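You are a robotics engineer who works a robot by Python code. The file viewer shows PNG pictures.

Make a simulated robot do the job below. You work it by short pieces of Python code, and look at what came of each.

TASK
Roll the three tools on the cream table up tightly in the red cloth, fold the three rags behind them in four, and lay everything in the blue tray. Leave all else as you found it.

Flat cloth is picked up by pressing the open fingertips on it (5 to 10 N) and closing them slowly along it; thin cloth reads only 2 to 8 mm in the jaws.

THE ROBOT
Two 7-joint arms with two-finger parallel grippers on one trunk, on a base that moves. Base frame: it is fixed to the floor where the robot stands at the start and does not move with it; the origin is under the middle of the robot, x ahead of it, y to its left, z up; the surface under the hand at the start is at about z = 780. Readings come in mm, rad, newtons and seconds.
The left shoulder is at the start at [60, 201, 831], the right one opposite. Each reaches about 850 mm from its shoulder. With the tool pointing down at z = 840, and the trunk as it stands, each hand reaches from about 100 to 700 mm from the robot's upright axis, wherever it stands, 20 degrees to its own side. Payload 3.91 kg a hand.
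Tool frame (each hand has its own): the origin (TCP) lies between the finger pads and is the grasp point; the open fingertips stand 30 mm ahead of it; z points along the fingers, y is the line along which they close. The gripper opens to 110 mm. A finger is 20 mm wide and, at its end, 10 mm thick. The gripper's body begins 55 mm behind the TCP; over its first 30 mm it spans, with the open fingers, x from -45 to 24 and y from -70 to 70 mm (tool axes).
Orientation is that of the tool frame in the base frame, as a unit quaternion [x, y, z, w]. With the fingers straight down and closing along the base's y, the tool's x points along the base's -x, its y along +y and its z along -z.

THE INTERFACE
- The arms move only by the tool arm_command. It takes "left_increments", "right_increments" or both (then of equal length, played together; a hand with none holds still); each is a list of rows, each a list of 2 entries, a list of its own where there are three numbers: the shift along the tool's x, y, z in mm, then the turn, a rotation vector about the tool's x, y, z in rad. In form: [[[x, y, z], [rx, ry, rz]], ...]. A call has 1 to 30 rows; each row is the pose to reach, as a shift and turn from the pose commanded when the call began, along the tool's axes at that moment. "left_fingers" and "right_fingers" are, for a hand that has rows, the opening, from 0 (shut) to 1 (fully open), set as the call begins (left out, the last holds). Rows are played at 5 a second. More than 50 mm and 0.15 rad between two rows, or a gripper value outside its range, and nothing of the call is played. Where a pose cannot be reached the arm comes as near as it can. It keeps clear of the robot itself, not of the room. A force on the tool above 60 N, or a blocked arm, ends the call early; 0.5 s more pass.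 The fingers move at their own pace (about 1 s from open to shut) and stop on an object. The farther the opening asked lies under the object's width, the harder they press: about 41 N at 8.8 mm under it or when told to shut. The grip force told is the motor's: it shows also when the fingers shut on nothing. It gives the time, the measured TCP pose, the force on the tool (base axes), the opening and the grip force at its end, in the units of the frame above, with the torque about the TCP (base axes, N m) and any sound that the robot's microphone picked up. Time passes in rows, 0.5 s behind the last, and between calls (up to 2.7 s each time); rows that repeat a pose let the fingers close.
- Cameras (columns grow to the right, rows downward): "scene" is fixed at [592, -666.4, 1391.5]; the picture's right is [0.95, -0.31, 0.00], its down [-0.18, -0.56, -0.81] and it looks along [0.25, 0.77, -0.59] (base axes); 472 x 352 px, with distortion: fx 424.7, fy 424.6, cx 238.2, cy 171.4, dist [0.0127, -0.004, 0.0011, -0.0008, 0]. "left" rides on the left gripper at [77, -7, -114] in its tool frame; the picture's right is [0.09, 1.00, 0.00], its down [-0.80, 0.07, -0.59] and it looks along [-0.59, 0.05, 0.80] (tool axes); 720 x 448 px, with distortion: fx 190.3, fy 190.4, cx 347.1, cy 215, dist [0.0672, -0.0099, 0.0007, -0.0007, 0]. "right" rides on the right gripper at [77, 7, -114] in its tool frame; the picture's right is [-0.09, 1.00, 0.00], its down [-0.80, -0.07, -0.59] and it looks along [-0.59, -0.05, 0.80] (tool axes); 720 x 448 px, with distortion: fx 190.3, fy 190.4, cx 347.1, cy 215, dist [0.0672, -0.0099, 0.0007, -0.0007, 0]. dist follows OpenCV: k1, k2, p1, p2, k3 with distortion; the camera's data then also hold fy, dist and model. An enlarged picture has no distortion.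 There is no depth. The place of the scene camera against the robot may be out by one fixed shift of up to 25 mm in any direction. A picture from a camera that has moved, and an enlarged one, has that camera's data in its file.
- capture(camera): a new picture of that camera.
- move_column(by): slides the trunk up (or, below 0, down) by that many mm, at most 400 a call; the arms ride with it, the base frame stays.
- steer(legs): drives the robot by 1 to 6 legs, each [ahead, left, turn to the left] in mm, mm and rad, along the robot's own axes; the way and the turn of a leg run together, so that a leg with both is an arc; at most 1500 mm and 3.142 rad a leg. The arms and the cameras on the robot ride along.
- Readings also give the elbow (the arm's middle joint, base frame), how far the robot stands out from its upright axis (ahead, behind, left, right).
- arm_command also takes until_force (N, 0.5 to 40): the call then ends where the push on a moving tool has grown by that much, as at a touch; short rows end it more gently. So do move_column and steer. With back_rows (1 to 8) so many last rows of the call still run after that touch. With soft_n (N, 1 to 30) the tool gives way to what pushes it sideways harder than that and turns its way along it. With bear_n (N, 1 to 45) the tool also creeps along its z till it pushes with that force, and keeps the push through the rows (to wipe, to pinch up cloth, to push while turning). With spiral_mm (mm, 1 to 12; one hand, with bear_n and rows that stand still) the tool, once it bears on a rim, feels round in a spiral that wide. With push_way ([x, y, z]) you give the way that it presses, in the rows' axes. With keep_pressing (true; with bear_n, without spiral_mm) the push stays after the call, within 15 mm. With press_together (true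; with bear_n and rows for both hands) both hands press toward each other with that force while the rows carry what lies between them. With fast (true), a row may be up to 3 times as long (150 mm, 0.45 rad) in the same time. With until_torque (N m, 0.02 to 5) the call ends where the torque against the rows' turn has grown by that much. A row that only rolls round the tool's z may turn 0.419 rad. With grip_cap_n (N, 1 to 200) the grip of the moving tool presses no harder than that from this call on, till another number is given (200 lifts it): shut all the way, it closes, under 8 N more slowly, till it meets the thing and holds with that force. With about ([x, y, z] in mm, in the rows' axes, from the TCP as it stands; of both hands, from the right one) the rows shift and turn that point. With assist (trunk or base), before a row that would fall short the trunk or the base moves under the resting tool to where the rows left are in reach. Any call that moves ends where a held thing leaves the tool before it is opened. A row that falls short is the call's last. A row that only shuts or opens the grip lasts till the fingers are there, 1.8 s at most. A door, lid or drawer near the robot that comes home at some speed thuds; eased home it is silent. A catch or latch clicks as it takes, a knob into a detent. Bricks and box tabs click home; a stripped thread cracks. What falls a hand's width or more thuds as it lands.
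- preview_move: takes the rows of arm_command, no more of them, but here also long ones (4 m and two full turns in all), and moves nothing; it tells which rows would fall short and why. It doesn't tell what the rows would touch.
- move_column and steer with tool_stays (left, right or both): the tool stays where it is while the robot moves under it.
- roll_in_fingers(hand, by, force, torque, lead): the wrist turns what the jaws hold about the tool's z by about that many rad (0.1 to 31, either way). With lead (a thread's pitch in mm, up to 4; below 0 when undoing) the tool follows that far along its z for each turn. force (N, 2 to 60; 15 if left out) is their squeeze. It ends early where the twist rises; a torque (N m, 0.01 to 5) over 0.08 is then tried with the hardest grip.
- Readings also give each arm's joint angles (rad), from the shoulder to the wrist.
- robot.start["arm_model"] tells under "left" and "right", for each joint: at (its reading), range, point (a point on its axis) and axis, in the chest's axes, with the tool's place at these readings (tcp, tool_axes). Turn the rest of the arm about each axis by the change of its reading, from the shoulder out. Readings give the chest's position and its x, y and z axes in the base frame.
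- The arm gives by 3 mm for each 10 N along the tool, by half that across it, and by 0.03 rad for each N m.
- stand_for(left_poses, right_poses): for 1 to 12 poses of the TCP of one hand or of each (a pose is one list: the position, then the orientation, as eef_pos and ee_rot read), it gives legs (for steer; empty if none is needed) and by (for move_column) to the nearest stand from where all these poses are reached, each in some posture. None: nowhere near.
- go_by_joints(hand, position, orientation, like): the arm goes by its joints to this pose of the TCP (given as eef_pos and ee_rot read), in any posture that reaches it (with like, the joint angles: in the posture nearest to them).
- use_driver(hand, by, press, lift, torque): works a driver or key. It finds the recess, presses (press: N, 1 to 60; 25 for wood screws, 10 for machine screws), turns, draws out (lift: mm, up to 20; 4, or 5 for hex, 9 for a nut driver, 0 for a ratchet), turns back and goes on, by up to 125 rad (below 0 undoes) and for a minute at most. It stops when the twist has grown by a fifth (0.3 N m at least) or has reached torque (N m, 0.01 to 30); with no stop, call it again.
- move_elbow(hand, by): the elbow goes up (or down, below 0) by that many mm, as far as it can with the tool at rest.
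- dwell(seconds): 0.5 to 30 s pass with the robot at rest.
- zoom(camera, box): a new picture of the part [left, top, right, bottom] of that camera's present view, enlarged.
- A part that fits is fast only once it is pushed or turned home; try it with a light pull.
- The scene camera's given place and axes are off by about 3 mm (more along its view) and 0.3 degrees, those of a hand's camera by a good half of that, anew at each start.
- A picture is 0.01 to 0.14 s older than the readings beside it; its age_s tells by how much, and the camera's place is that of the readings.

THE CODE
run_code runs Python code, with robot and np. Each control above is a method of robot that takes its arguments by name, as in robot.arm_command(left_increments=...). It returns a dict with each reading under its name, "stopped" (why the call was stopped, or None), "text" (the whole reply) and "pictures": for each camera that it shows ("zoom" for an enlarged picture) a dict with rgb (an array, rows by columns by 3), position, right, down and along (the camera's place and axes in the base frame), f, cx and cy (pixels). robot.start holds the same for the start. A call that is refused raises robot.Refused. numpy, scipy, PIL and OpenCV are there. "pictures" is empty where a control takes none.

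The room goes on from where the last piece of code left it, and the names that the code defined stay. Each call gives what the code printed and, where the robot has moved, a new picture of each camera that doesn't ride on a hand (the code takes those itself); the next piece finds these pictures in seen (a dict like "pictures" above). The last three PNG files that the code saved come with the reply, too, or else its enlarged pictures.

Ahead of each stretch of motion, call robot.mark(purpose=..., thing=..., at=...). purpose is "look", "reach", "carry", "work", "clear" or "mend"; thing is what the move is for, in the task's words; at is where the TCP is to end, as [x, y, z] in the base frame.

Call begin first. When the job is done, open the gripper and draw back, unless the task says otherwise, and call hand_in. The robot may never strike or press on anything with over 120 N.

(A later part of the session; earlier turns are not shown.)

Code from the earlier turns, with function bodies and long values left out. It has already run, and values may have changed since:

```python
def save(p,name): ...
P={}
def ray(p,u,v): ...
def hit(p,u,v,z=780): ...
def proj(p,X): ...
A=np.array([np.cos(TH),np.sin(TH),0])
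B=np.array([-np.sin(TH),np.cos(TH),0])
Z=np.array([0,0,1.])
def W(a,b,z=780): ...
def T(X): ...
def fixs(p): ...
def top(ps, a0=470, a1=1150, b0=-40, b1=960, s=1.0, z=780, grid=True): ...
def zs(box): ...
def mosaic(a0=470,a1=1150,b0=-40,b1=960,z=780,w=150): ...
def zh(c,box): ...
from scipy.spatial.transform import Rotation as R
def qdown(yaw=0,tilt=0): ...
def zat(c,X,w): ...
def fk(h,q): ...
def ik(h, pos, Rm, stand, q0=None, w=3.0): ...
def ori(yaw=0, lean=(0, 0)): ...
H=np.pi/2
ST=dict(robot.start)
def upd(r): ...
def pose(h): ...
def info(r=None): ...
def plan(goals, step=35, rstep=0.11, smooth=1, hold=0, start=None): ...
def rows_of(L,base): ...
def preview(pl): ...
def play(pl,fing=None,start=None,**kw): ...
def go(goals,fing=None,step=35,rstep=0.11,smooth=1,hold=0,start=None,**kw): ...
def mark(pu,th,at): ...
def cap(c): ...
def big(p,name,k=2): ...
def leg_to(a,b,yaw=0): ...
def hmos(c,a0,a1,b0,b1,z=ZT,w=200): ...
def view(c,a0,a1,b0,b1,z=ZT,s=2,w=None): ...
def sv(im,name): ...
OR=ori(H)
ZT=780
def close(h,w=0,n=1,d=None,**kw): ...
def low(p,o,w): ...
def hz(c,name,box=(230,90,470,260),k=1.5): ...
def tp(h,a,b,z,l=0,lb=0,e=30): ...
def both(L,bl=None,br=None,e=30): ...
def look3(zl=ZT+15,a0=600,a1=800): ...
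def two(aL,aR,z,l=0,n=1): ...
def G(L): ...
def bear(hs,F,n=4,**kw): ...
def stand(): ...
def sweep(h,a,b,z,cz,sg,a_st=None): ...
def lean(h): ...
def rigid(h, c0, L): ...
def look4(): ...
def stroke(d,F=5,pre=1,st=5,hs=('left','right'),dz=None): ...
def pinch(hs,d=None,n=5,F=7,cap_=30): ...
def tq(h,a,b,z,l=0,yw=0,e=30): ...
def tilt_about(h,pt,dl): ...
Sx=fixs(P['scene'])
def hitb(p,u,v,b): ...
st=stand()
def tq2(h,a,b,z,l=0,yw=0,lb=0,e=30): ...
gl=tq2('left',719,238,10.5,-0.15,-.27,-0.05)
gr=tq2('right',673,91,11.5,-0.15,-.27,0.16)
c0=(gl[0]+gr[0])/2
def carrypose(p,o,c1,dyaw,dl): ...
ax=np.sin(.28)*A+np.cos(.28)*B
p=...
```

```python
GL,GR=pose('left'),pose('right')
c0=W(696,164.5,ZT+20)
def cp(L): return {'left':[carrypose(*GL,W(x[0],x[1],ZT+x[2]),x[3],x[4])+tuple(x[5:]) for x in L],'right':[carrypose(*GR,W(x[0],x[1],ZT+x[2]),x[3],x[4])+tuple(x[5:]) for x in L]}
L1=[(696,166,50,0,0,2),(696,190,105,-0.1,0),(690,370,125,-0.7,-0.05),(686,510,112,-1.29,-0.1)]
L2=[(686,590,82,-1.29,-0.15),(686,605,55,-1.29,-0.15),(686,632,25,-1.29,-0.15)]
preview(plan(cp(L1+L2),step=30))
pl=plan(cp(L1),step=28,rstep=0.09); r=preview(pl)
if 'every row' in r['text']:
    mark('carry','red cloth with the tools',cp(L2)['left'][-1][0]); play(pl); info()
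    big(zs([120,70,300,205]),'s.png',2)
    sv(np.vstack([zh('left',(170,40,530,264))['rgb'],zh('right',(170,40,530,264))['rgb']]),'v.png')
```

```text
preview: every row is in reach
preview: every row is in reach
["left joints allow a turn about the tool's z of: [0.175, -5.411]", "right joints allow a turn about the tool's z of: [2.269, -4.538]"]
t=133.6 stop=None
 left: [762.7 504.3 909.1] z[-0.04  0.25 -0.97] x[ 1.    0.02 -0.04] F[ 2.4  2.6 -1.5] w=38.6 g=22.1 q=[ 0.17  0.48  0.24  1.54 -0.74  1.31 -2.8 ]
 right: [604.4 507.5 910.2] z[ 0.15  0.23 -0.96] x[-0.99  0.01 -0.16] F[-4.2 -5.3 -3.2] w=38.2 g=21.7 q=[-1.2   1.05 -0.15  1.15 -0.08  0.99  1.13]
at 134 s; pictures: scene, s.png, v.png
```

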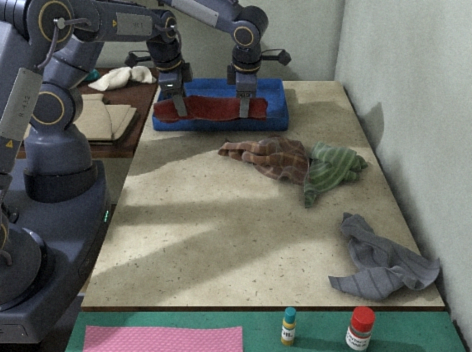

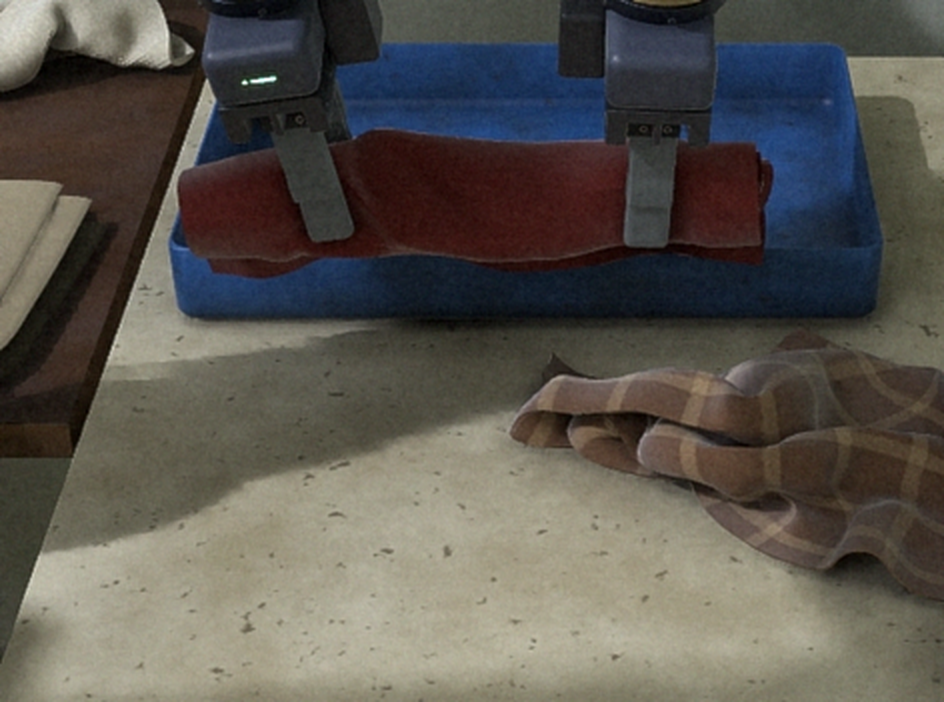

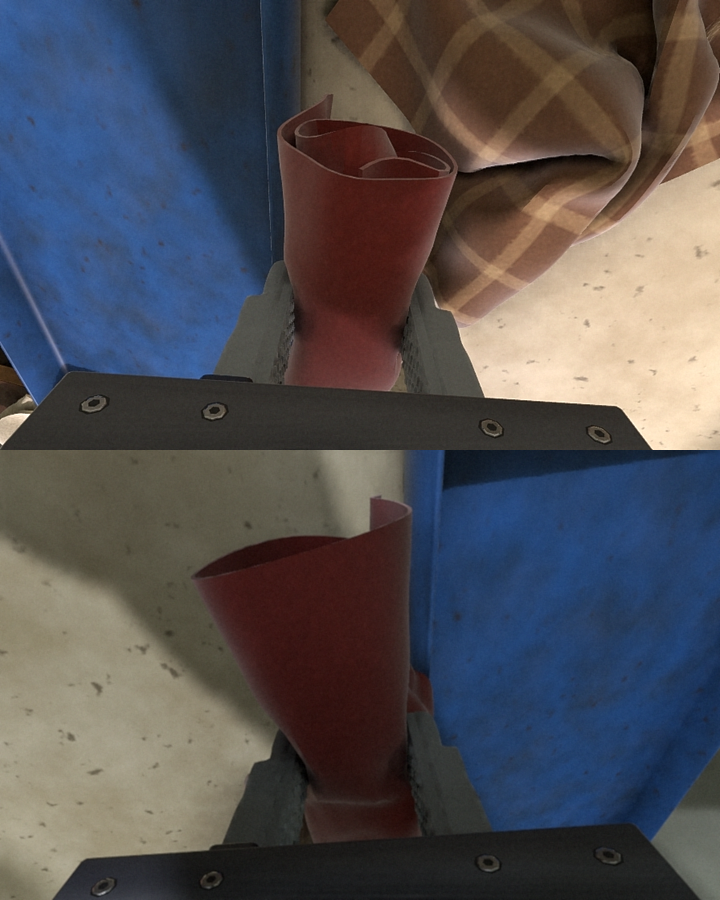

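```python
sv(view('scene',490,910,440,600,z=ZT+112,s=2),'t0.png')
L2=[(690,565,92,-1.29,-0.14),(692,598,74,-1.29,-0.15),(692,606,58,-1.29,-0.15),(692,624,40,-1.29,-0.15),(692,636,29,-1.29,-0.15)]
pl=plan(cp(L2),step=14); r=preview(pl)
print([ (h,round(low(*pl[h][-1],39)-ZT,1)) for h in pl])
if 'every row' in r['text']:
    play(pl); info()
    sv(np.vstack([zh('left',(170,40,530,264))['rgb'],zh('right',(170,40,530,264))['rgb']]),'v.png')
    big(zs([130,60,310,195]),'s.png',2)
```

```text
preview: every row is in reach
[('left', np.float64(10.1)), ('right', np.float64(10.1))]
["left joints allow a turn about the tool's z of: [0.0, -2.967]", "right joints allow a turn about the tool's z of: [1.92, -4.363]"]
t=137.0 stop=None
 left: [770.3 627.8 828.7] z[-0.05  0.3  -0.95] x[ 1.    0.02 -0.04] F[ 1.5  3.1 -0.9] w=38.6 g=21.6 q=[ 0.38  0.6   0.14  1.48 -0.84  1.09 -2.97]
 right: [612.5 630.5 833.6] z[ 0.16  0.29 -0.94] x[-0.99  0.03 -0.16] F[-3.8 -7.8  5.9] w=37.4 g=22.4 q=[-1.2   1.53 -0.13  0.5  -0.05  1.1   1.19]
at 137 s; pictures: scene, t0.png, v.png, s.png
```

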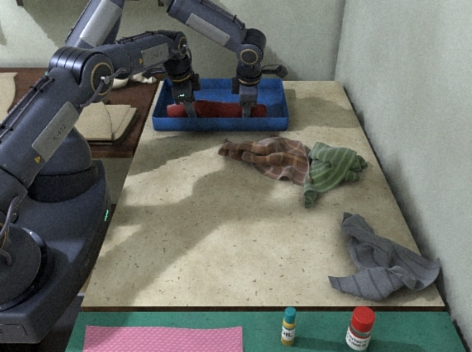

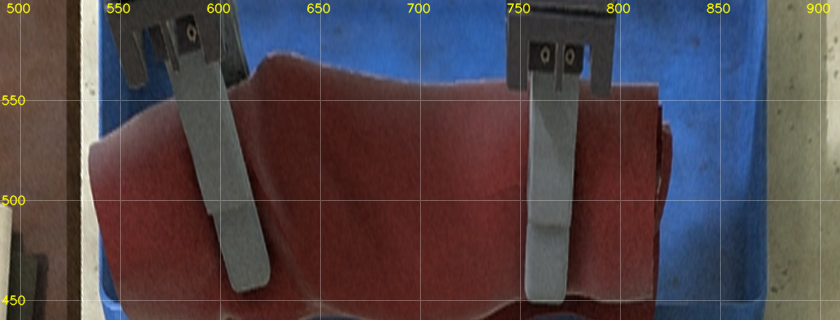

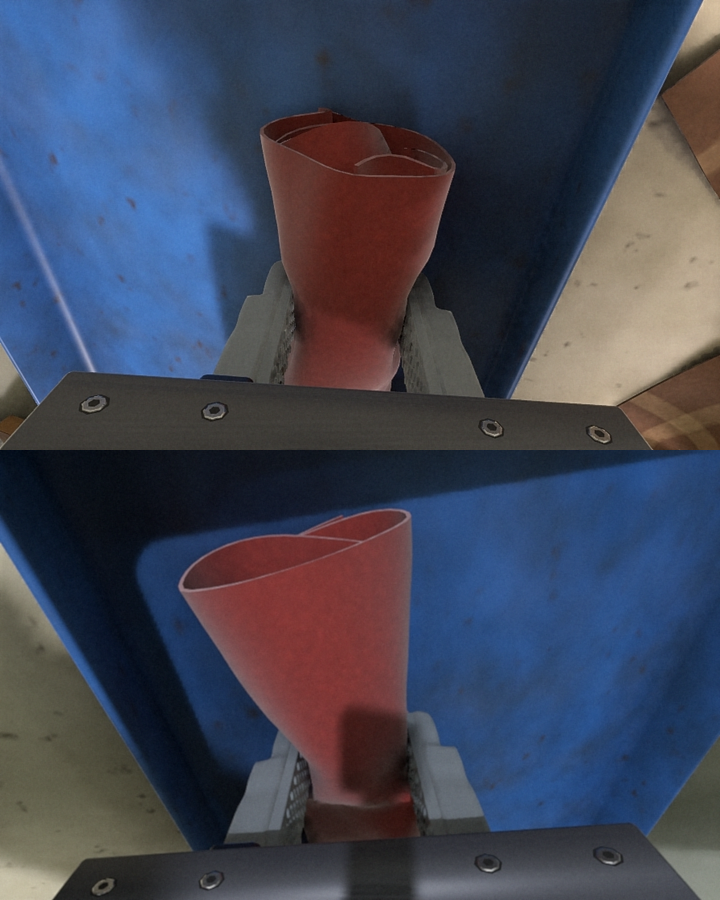

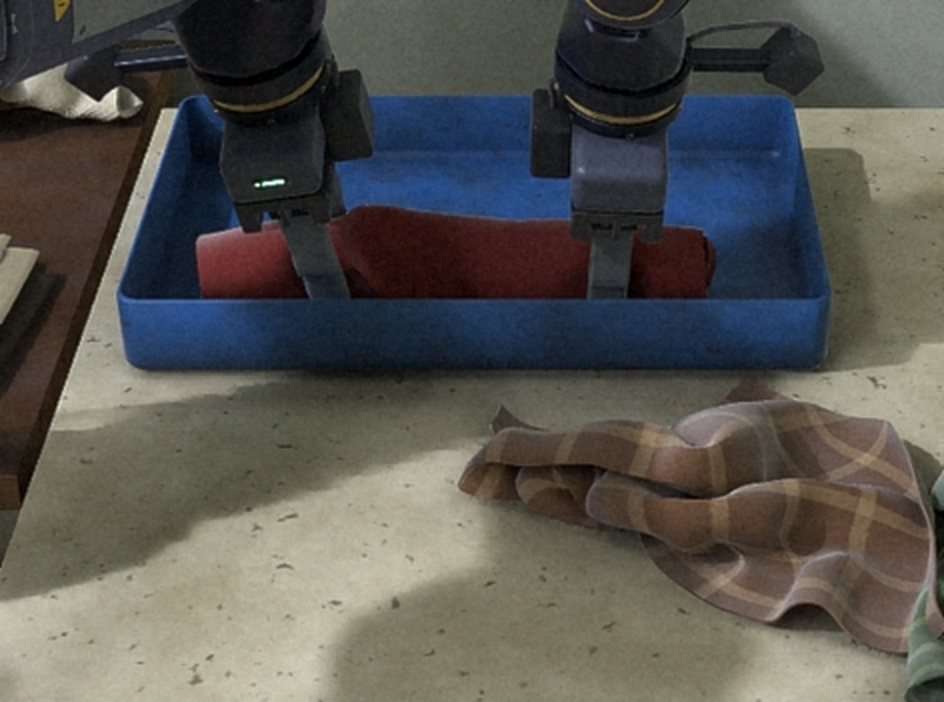

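```python
pL,oL=pose('left'); pR,oR=pose('right')
go({'left':[(pL-4.5*Z,oL,2)],'right':[(pR,oR,2)]},smooth=0); info()
mark('clear','red cloth with the tools',pL+70*Z)
close(['left','right'],52,n=2,grip_cap_n=200)
pL,oL=pose('left'); pR,oR=pose('right')
go({'left':[(pL-45*oL.apply([0,0,1]),oL),(pL-85*oL.apply([0,0,1]),oL)],'right':[(pR-45*oR.apply([0,0,1]),oR),(pR-85*oR.apply([0,0,1]),oR)]},step=25); info()
sv(np.vstack([zh('left',(170,40,530,264))['rgb'],zh('right',(170,40,530,264))['rgb']]),'v.png')
big(zs([130,60,310,195]),'s.png',2)
sv(np.hstack([view('right',500,720,550,750,z=ZT+22,s=2.5),view('left',690,900,550,750,z=ZT+22,s=2.5)]),'t.png')
```

```text
["left joints allow a turn about the tool's z of: [0.0, -2.793]", "right joints allow a turn about the tool's z of: [1.92, -4.363]"]
t=137.7 stop=None
 left: [770.4 627.6 827.9] z[-0.05  0.31 -0.95] x[ 1.    0.02 -0.04] F[1.3 4.  6.9] w=38.6 g=21.0 q=[ 0.38  0.61  0.14  1.48 -0.85  1.09 -2.96]
 right: [612.6 630.6 833.5] z[ 0.17  0.29 -0.94] x[-0.99  0.03 -0.16] F[-3.7 -7.5  5.7] w=37.4 g=21.6 q=[-1.2   1.53 -0.13  0.5  -0.05  1.09  1.19]
['right hand out of reach, approached as far as the arm can: row 5 (row 5: the arm would meet the other arm; short by 5.0 mm and 0.0 rad)', "left joints allow a turn about the tool's z of: [0.0, -2.094]", "right joints allow a turn about the tool's z of: [1.92, -4.363]"]
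t=142.1 stop=None
 left: [774.1 600.9 899.7] z[-0.05  0.3  -0.95] x[ 1.    0.02 -0.05] F[0.  0.  0.1] w=52.5 g=0.1 q=[ 0.3   0.51  0.18  1.42 -0.79  1.27 -2.99]
 right: [599.8 608.8 899.5] z[ 0.17  0.29 -0.94] x[-0.99  0.03 -0.17] F[-1.6 -2.8 -1.6] w=52.5 g=0.1 q=[-1.23  1.35 -0.13  0.65 -0.06  1.12  1.19]
at 142 s; pictures: scene, v.png, s.png, t.png
```

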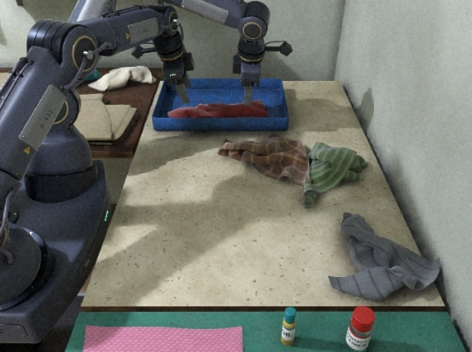

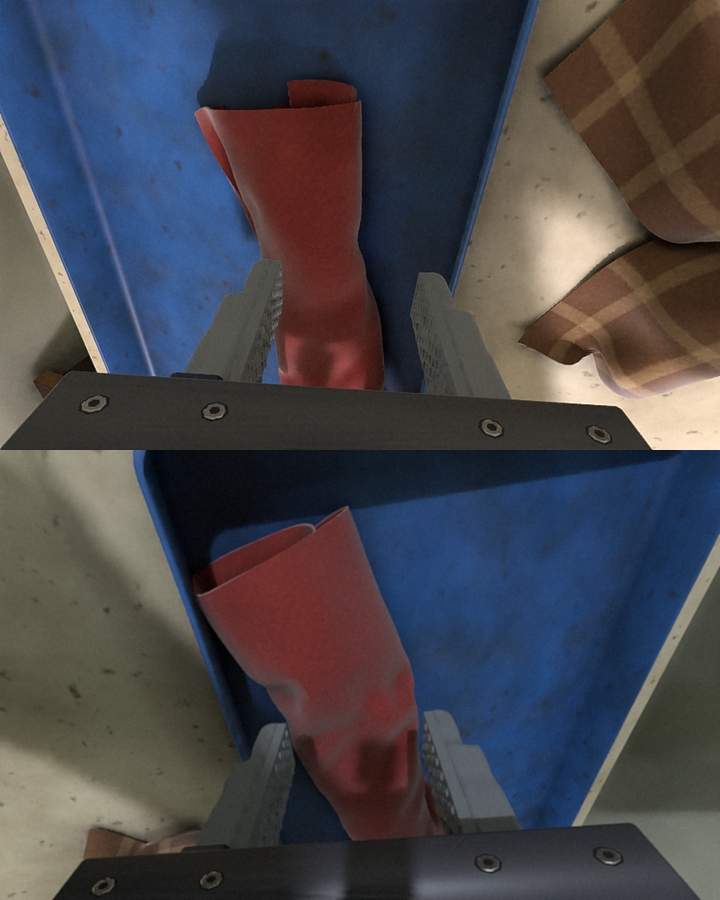

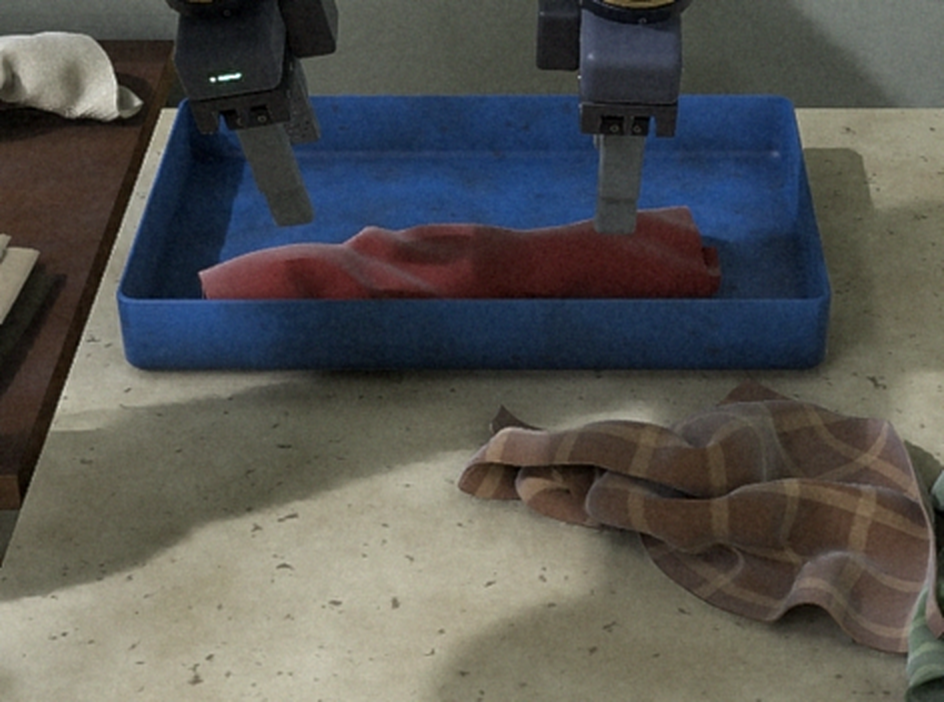

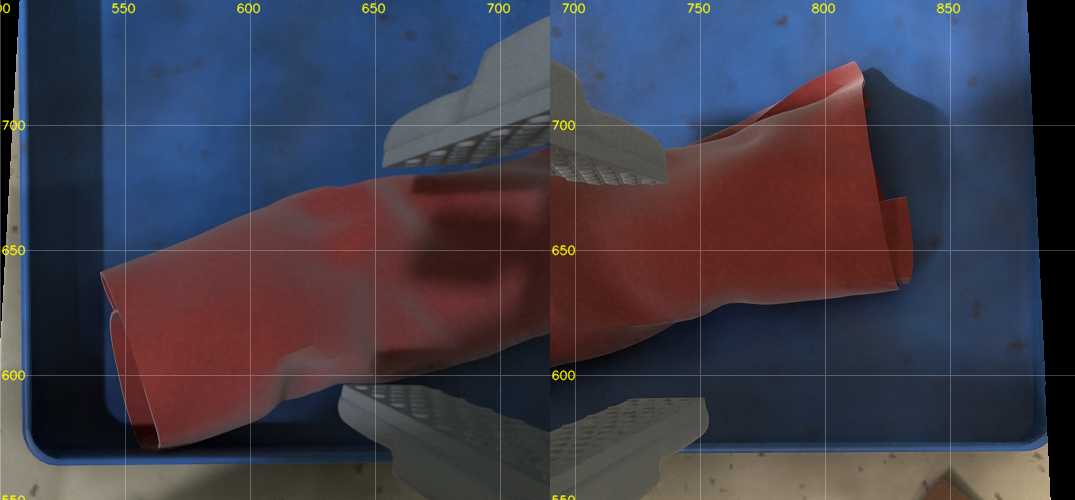

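```python
oM=ori(-np.pi+0.22)
gl=[(W(774,605,905),pose('left')[1]),(W(720,630,ZT+105),ori(-np.pi+0.15,(0,0.1))),(W(689,643,ZT+95),oM)]
gr=[(W(590,470,905),ori(0.3,(0.1,0.2))),(W(595,260,900),ori(0.9,(0.05,0.05))),(W(620,90,ZT+115),OR)]
pl=plan({'left':gl,'right':gr},step=42,rstep=0.13); r=preview(pl)
if 'every row' in r['text']:
    mark('mend','red cloth with the tools',gl[-1][0]); play(pl,fing={'left':92,'right':30}); info()
    big(zs([130,60,310,195]),'s.png',2)
    sv(view('left',620,900,550,760,z=ZT+22,s=3.5),'t.png')
```

```text
preview: right hand would fall short: row 2 (row 2: the arm would meet the other arm; short by 26.0 mm and 0.052 rad; another posture of the arm reaches the last pose; with assist the robot looks for a place from which the rows are in reach)
at 142 s; pictures: scene
```

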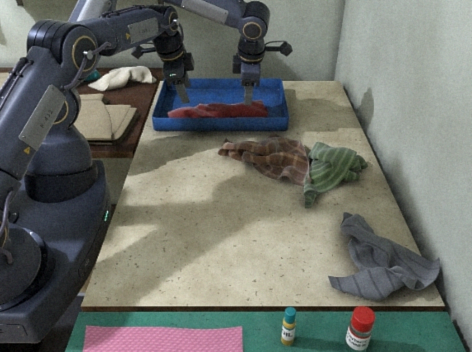

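```python
oR0=pose('right')[1]
gl=[(W(780,620,915),pose('left')[1]),(W(770,630,910),pose('left')[1]),(W(725,638,ZT+110),ori(-np.pi+0.15,(0,0.1))),(W(689,643,ZT+95),oM)]
gr=[(W(602,555,880),oR0),(W(605,420,870),ori(0.35,(0.1,0.2))),(W(610,240,885),ori(1.0,(0.05,0.05))),(W(620,90,ZT+115),OR)]
pl=plan({'left':gl,'right':gr},step=45,rstep=0.13); r=preview(pl)
if 'every row' in r['text']:
    mark('mend','red cloth with the tools',gl[-1][0]); play(pl,fing={'left':92}); info()
    big(zs([130,60,310,195]),'s.png',2)
    sv(view('left',620,900,550,760,z=ZT+22,s=3.5),'t.png')
```

```text
preview: every row is in reach
["left joints allow a turn about the tool's z of: [0.0, -6.283]", "right joints allow a turn about the tool's z of: [5.411, -2.269]"]
t=146.3 stop=None
 left: [688.8 642.9 874.3] z[-0.    0.01 -1.  ] x[ 0.98  0.22 -0.  ] F[ 0.2 -0.  -0.1] w=91.6 g=0.1 q=[ 1.07  0.42  0.79  1.62 -0.69  1.18 -3.  ]
 right: [618.7  88.9 895.2] z[-0. -0. -1.] x[-0.01 -1.    0.  ] F[0.  0.6 0. ] w=52.5 g=0.1 q=[-0.39  0.28  0.08  2.06 -0.4   1.01 -0.86]
at 146 s; pictures: scene, s.png, t.png
```

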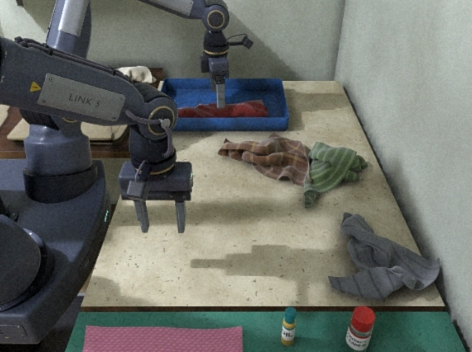

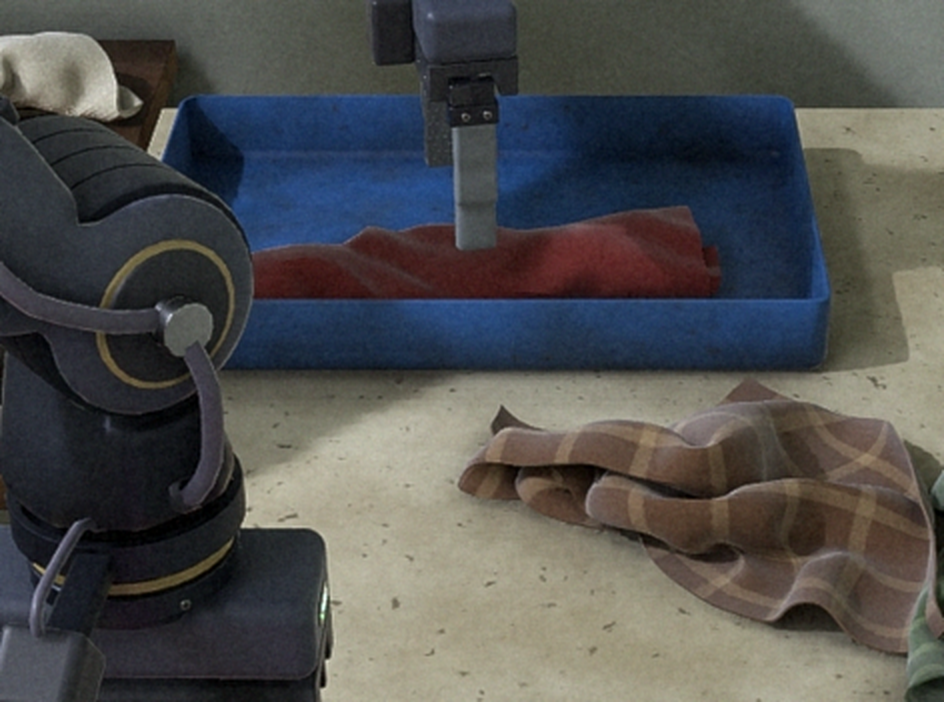

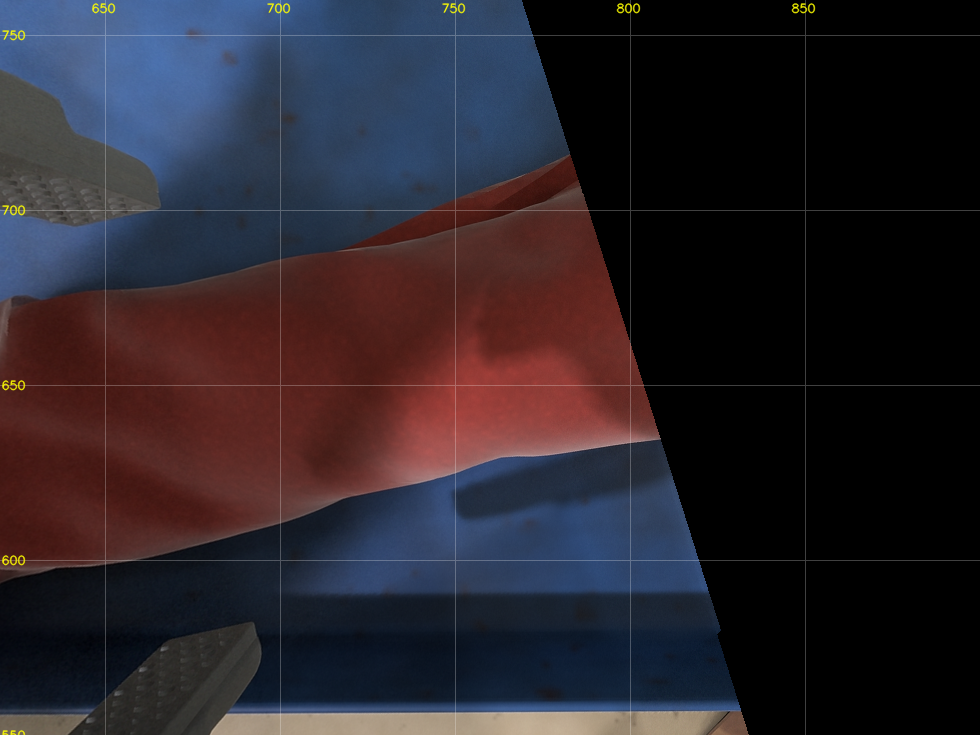

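```python
print(T(ST['left_elbow']))
go({'left':[(W(688,645,ZT+60),oM),(W(688,645,ZT+37),oM,2)]},step=25); info()
close('left',0,n=7,grip_cap_n=15); info()
mark('carry','red cloth with the tools',W(750,160,ZT+36))
go({'left':[(W(688,645,ZT+75),oM)]},step=14); info()
big(zs([130,60,310,195]),'s.png',2); hz('left','l.png',(170,20,530,264))
```

```text
[ 400.16684579  617.24508547 1199.        ]
["left joints allow a turn about the tool's z of: [0.175, -6.283]"]
t=147.9 stop=None
 left: [688.4 644.5 817.2] z[ 0.   -0.01 -1.  ] x[0.98 0.22 0.  ] F[ 0.1 -0.1  0. ] w=91.6 g=0.0 q=[ 1.07  0.52  0.73  1.67 -0.76  1.05 -2.96]
 right: [618.3  89.1 895.4] z[-0. -0. -1.] x[-0.01 -1.    0.  ] F[0.5 0.7 0.1] w=52.5 g=0.0 q=[-0.39  0.28  0.08  2.06 -0.4   1.01 -0.86]
t=153.2 stop=None
 left: [688.3 644.7 818. ] z[ 0.   -0.01 -1.  ] x[ 0.98  0.22 -0.  ] F[0.4 0.4 0.4] w=44.9 g=11.4 q=[ 1.06  0.52  0.73  1.66 -0.76  1.06 -2.96]
 right: [618.4  89.  895.3] z[-0. -0. -1.] x[-0.01 -1.    0.  ] F[0.3 0.7 0.3] w=52.5 g=0.1 q=[-0.39  0.28  0.08  2.06 -0.4   1.01 -0.86]
["left joints allow a turn about the tool's z of: [0.175, -6.283]"]
t=154.9 stop=None
 left: [687.5 645.5 854.3] z[ 0.  0. -1.] x[0.98 0.22 0.  ] F[-0.1  0.3 -2.9] w=43.7 g=12.2 q=[ 1.07  0.44  0.76  1.64 -0.7   1.13 -3.  ]
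 right: [618.4  89.1 895.4] z[-0. -0. -1.] x[-0.01 -1.    0.  ] F[0.4 0.5 0.2] w=52.5 g=0.2 q=[-0.39  0.28  0.08  2.06 -0.4   1.01 -0.86]
at 156 s; pictures: scene, s.png, l.png
```

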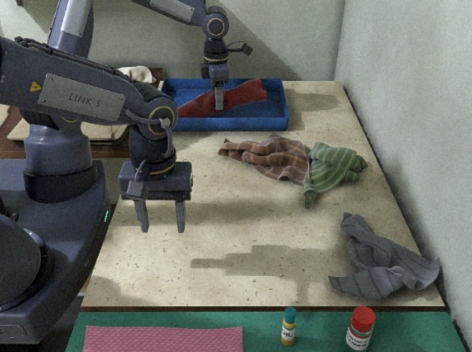

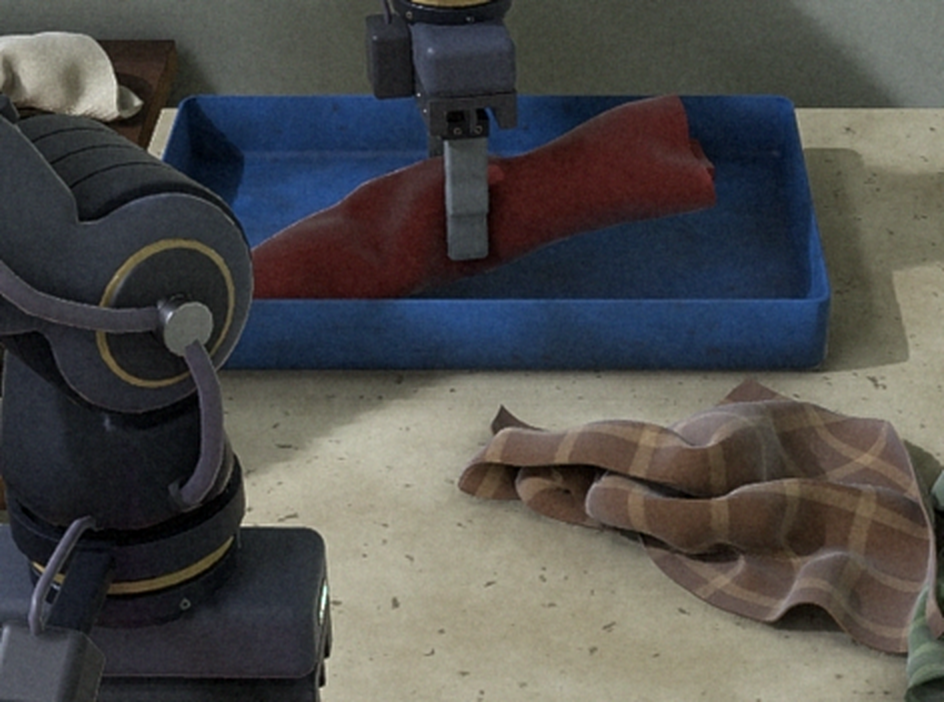

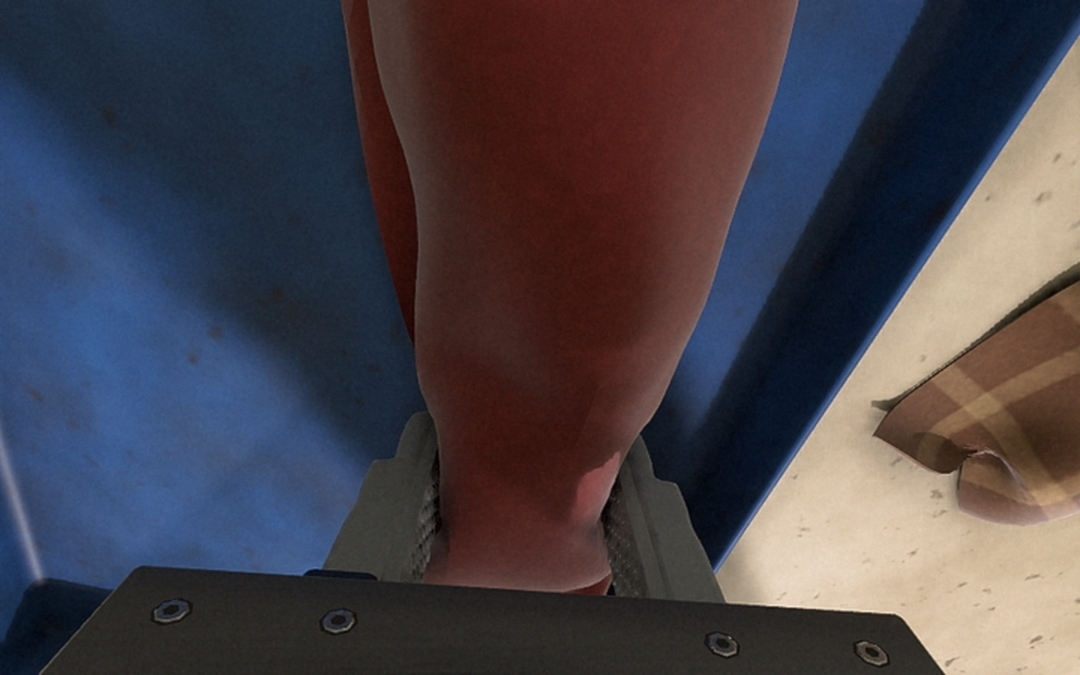

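```python
def oo(yaw,tl=0.15): return ori(yaw)*R.from_rotvec([0,-tl,0])
print(T(oo(-H).apply([1,0,0])))
if T(oo(-H).apply([1,0,0]))[2]>0:
    def oo(yaw,tl=0.15): return ori(yaw)*R.from_rotvec([0,tl,0])
print(T(oo(-H).apply([1,0,0])))
gl=[(W(690,640,ZT+135),oo(-np.pi+0.25)),(W(700,520,ZT+150),oo(-2.5)),(W(720,300,ZT+140),oo(-1.75)),(W(728,165,ZT+100),oo(-H))]
gr=[(W(615,70,ZT+125),OR),(W(600,30,ZT+140),OR),(W(580,-10,ZT+150),OR),(W(570,-20,ZT+150),OR)]
pl=plan({'left':gl,'right':gr},step=30,rstep=0.09); r=preview(pl)
if 'every row' in r['text']:
    play(pl); info(); big(zs([130,150,330,300]),'s.png',2); hz('left','l.png',(170,0,530,264))
```

```text
[ 1.98562758e-16  9.88771078e-01 -1.49438132e-01]
[ 1.98562758e-16  9.88771078e-01 -1.49438132e-01]
preview: every row is in reach
STOPPED stopped in row 5 (left hand): the held thing left the tool; the commanded pose is now the measured one
["left joints allow a turn about the tool's z of: [0.175, -6.283]", "right joints allow a turn about the tool's z of: [4.014, -2.094]", 'stopped in row 5 (left hand): the held thing left the tool; the commanded pose is now the measured one']
t=156.9 stop=stopped in row 5 (left hand): the held thing left the tool; the commanded pose is now the measured one
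 left: [691.1 623.2 914.9] z[-0.14 -0.04 -0.99] x[ 0.95  0.29 -0.14] F[ 0.1  0.4 -0.1] w=30.9 g=0.0 q=[ 0.94  0.43  0.76  1.48 -0.63  1.44 -2.92]
 right: [613.2  65.7 906.1] z[-0. -0. -1.] x[ 0. -1.  0.] F[0.2 0.8 0.1] w=52.5 g=0.0 q=[-0.35  0.21  0.07  2.08 -0.39  1.04 -0.93]
at 158 s; pictures: scene, s.png, l.png
```

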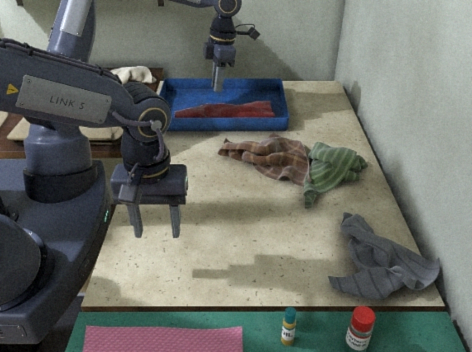

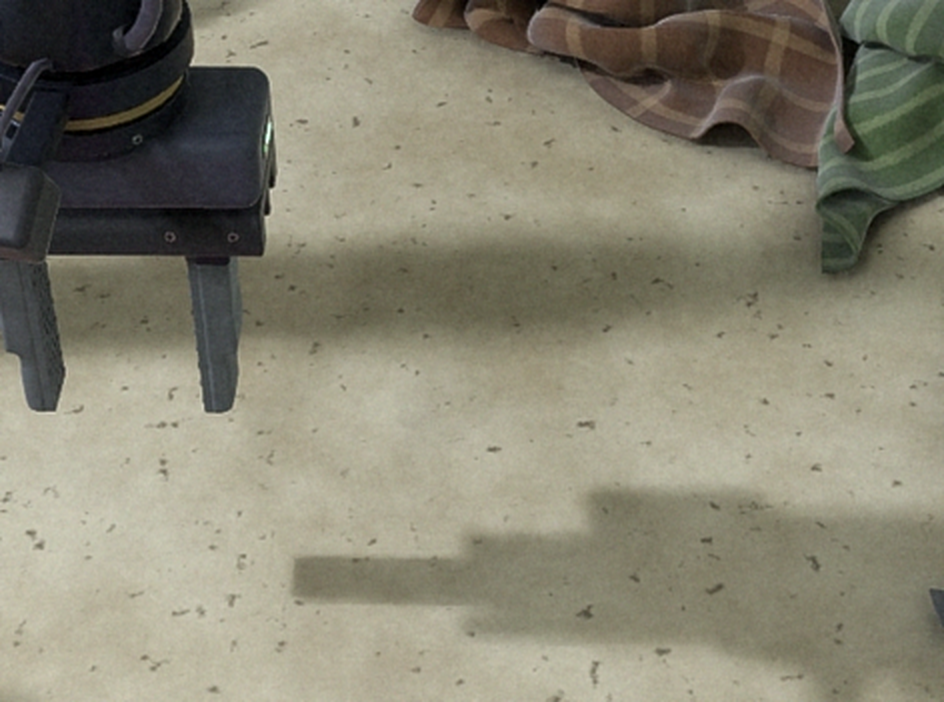

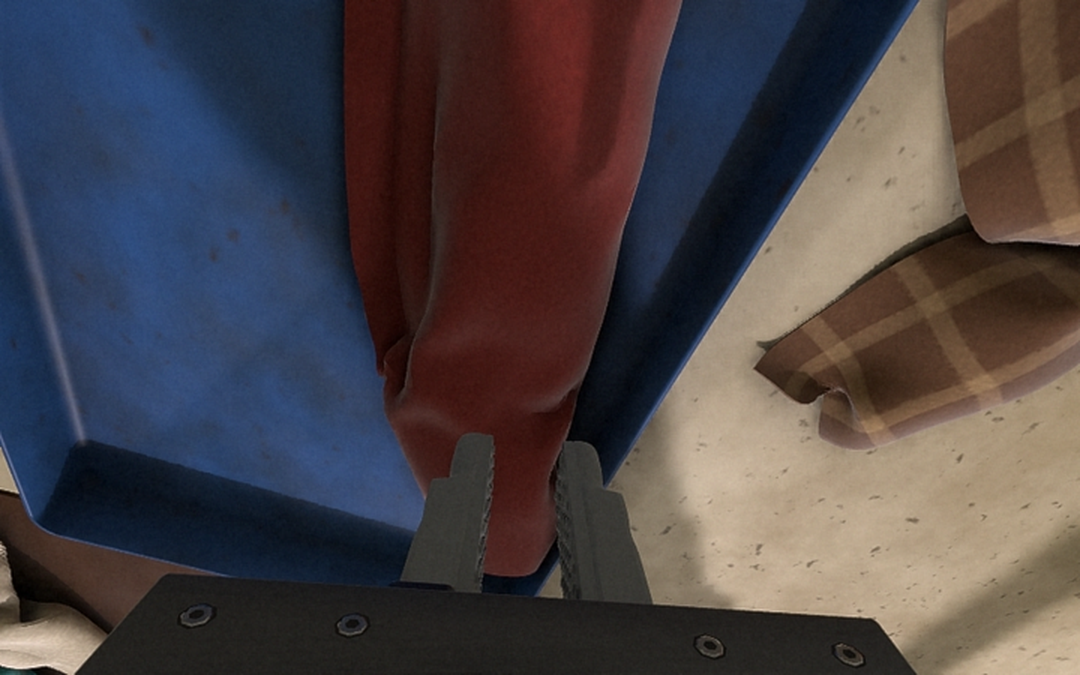

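```python
print(ST['text'][-300:])
big(zs([145,70,295,182]),'s.png',2); big(cap('left'),'l.png',1.6)
sv(view('left',500,860,550,760,z=ZT+20,s=3),'t.png')
```

```text
ading: [319.1, 105.5, -0.315]
stands out: [530.0, 290.0, 490.0, 360.0]
chest position: [321.1, 103.9, 950.0]
chest axes: [[0.951, -0.3092, -0.0014], [0.3092, 0.951, -0.0006], [0.0015, 0.0002, 1.0]]
stopped in row 5 (left hand): the held thing left the tool; the commanded pose is now the measured one
at 159 s; pictures: s.png, l.png, t.png
```

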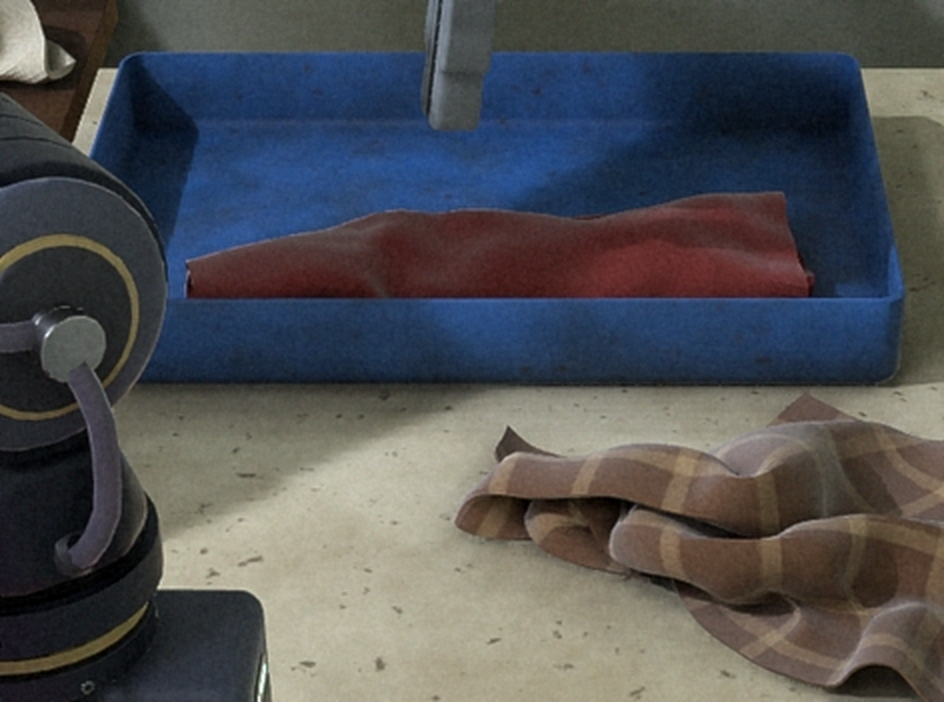

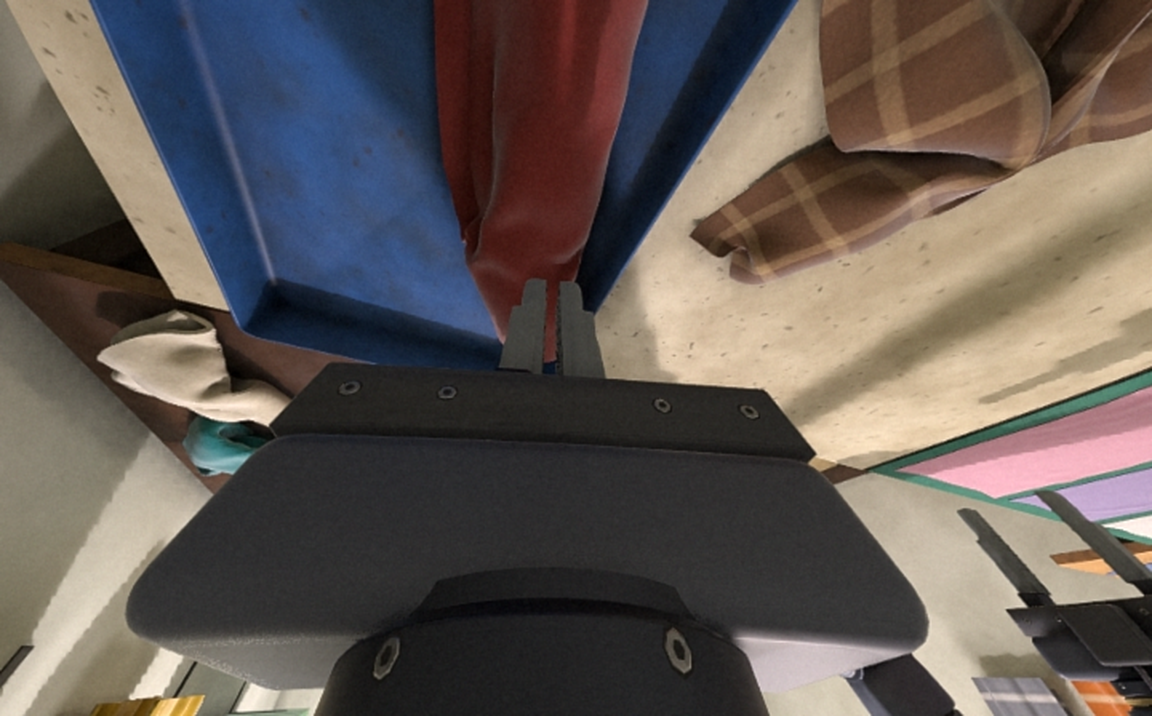

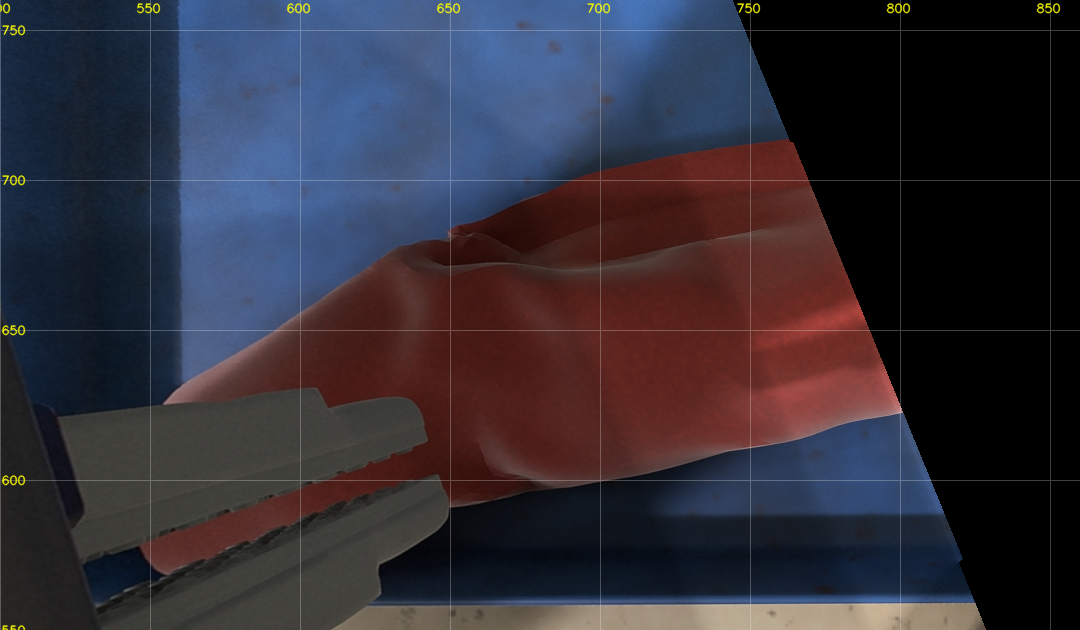

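```python
p=zh('left',(0,300,240,448)); big(p,'l.png',1.6); pl_=cap('left')
print(T(pl_['position']))
for uv in[(5,418),(18,405),(60,442),(125,436),(150,420),(0,447),(0,380),(100,447)]:
    r_=T(ray(pl_,*uv)[0]); r_=r_/np.linalg.norm(r_); print(uv,r_.round(2),hitb(pl_,*uv,1025).round())
big(zs([0,0,330,100]),'s.png',2)
```

```text
[ 777.37887602  656.15953329 1017.4       ]
(5, 418) [-0.89  0.46 -0.01] [  58. 1025. 1012.]
(18, 405) [-0.89  0.45 -0.03] [  53. 1025.  994.]
(60, 442) [-0.94  0.35  0.03] [-208. 1025. 1050.]
(125, 436) [-0.97  0.24  0.03] [-717. 1025. 1057.]
(150, 420) [-0.98  0.2  -0.  ] [-987. 1025. 1015.]
(0, 447) [-0.9   0.43  0.04] [   9. 1025. 1049.]
(0, 380) [-0.86  0.5  -0.07] [ 146. 1025.  968.]
(100, 447) [-0.96  0.28  0.04] [-508. 1025. 1074.]
at 159 s; pictures: l.png, s.png
```

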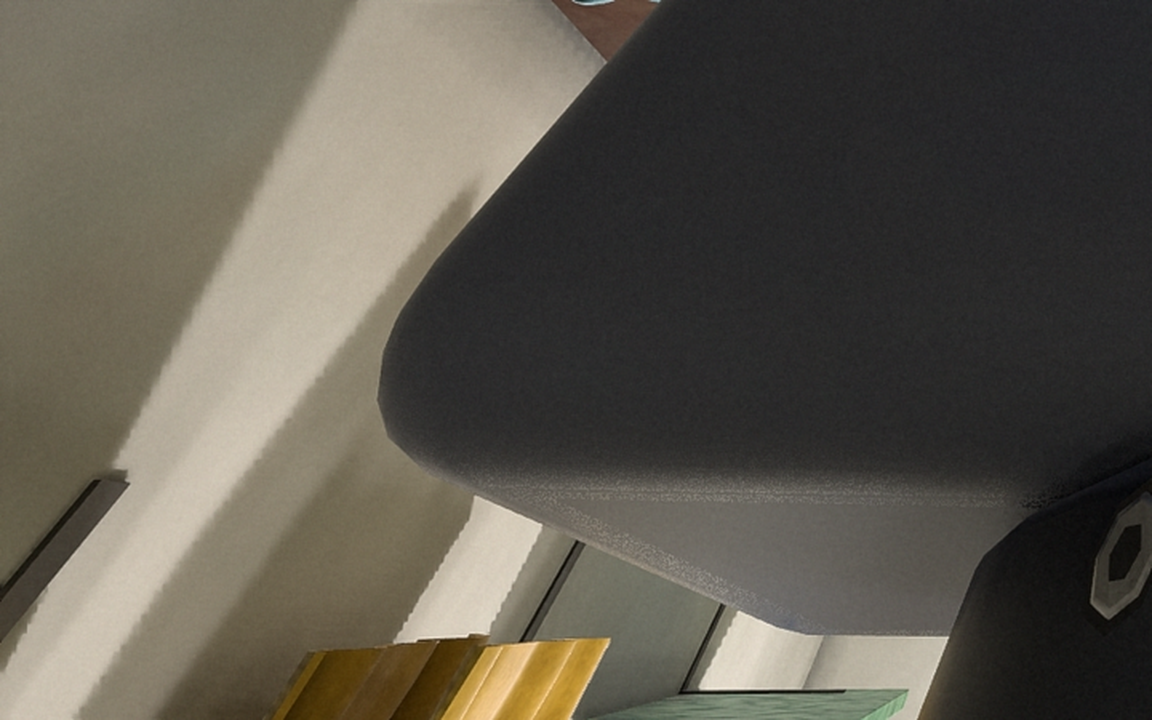

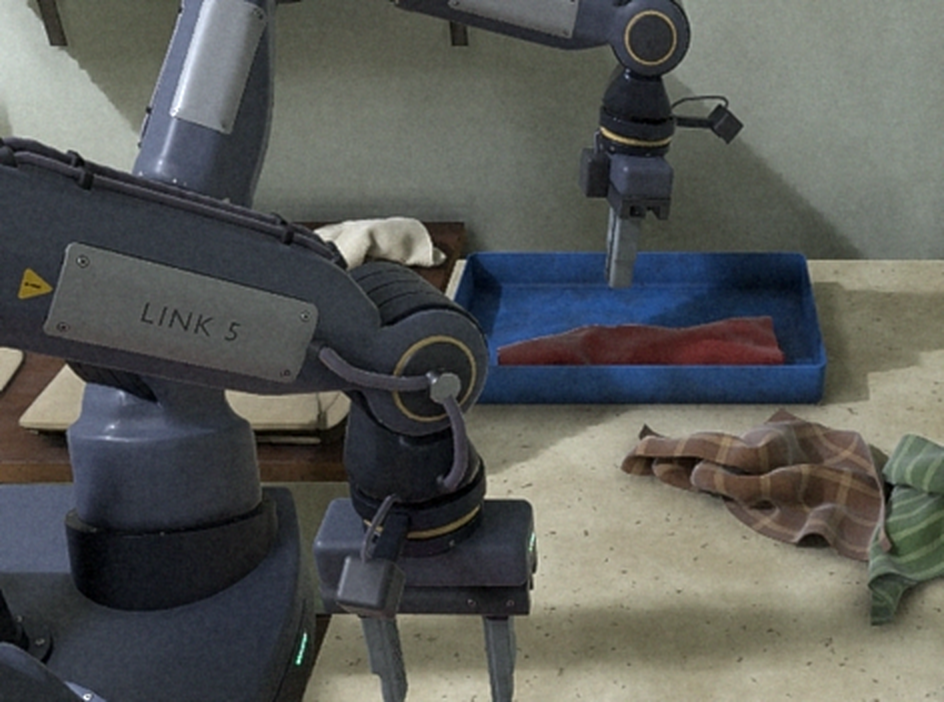

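```python
mark('mend','red cloth with the tools',W(780,650,ZT+100))
lg=leg_to(272,205,0.18); print(lg)
r=upd(robot.steer(legs=[lg],tool_stays='left')); info(); print(stand(),T(ST['left_elbow']))
gl=[(W(730,635,ZT+120),ori(-np.pi+0.2)),(W(785,653,ZT+100),ori(-np.pi+0.17))]
gr=[(W(622,280,890),ori(0.9)),(W(618,430,ZT+100),ori(0.3,(0.05,0.05)))]
pl=plan({'left':gl,'right':gr},step=45,rstep=0.13); r=preview(pl)
if 'every row' in r['text']:
    play(pl,fing={'left':86,'right':88},grip_cap_n=200); info()
    sv(view('left',620,900,550,760,z=ZT+22,s=3.5),'t.png'); big(zs([145,70,295,182]),'s.png',2)
```

```text
[1.1549015725193832, 6.761796074715072, 0.18368549935664813]
t=161.9 stop=stopped in leg 1: the robot was blocked (the scanner: something stands in the base's way); the commanded pose is now the measured one
 left: [690.5 623.2 914.8] z[-0.14 -0.04 -0.99] x[ 0.94  0.3  -0.14] F[0. 0. 0.] w=0.0 g=13.2 q=[ 0.73  0.54  0.76  1.41 -0.7   1.5  -2.84]
 right: [627.4 113.2 906. ] z[-0. -0. -1.] x[ 0.13 -0.99  0.  ] F[0.1 0.8 0.1] w=52.5 g=0.0 q=[-0.35  0.21  0.07  2.08 -0.39  1.04 -0.93]
(np.float64(273.1789706705949), np.float64(200.62101082228224), np.float64(0.11631450064335186), 950.0) [ 411.68903006  630.40712443 1182.        ]
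preview: every row is in reach
["left joints allow a turn about the tool's z of: [0.0, -6.283]", "right joints allow a turn about the tool's z of: [2.967, -4.363]", 'stops so far: 1']
t=165.2 stop=None
 left: [784.6 653.2 880.1] z[ 0.  0. -1.] x[0.99 0.17 0.  ] F[-0.1 -0.1 -0.3] w=85.5 g=0.0 q=[ 0.62  0.77  0.72  1.13 -0.84  1.42 -3.01]
 right: [618.2 430.6 880. ] z[ 0.05  0.05 -1.  ] x[-0.95 -0.29 -0.06] F[-1.1 -2.8 -1.9] w=88.4 g=0.0 q=[-0.98  0.92 -0.08  1.39 -0.19  1.06  0.86]
at 165 s; pictures: scene, t.png, s.png
```

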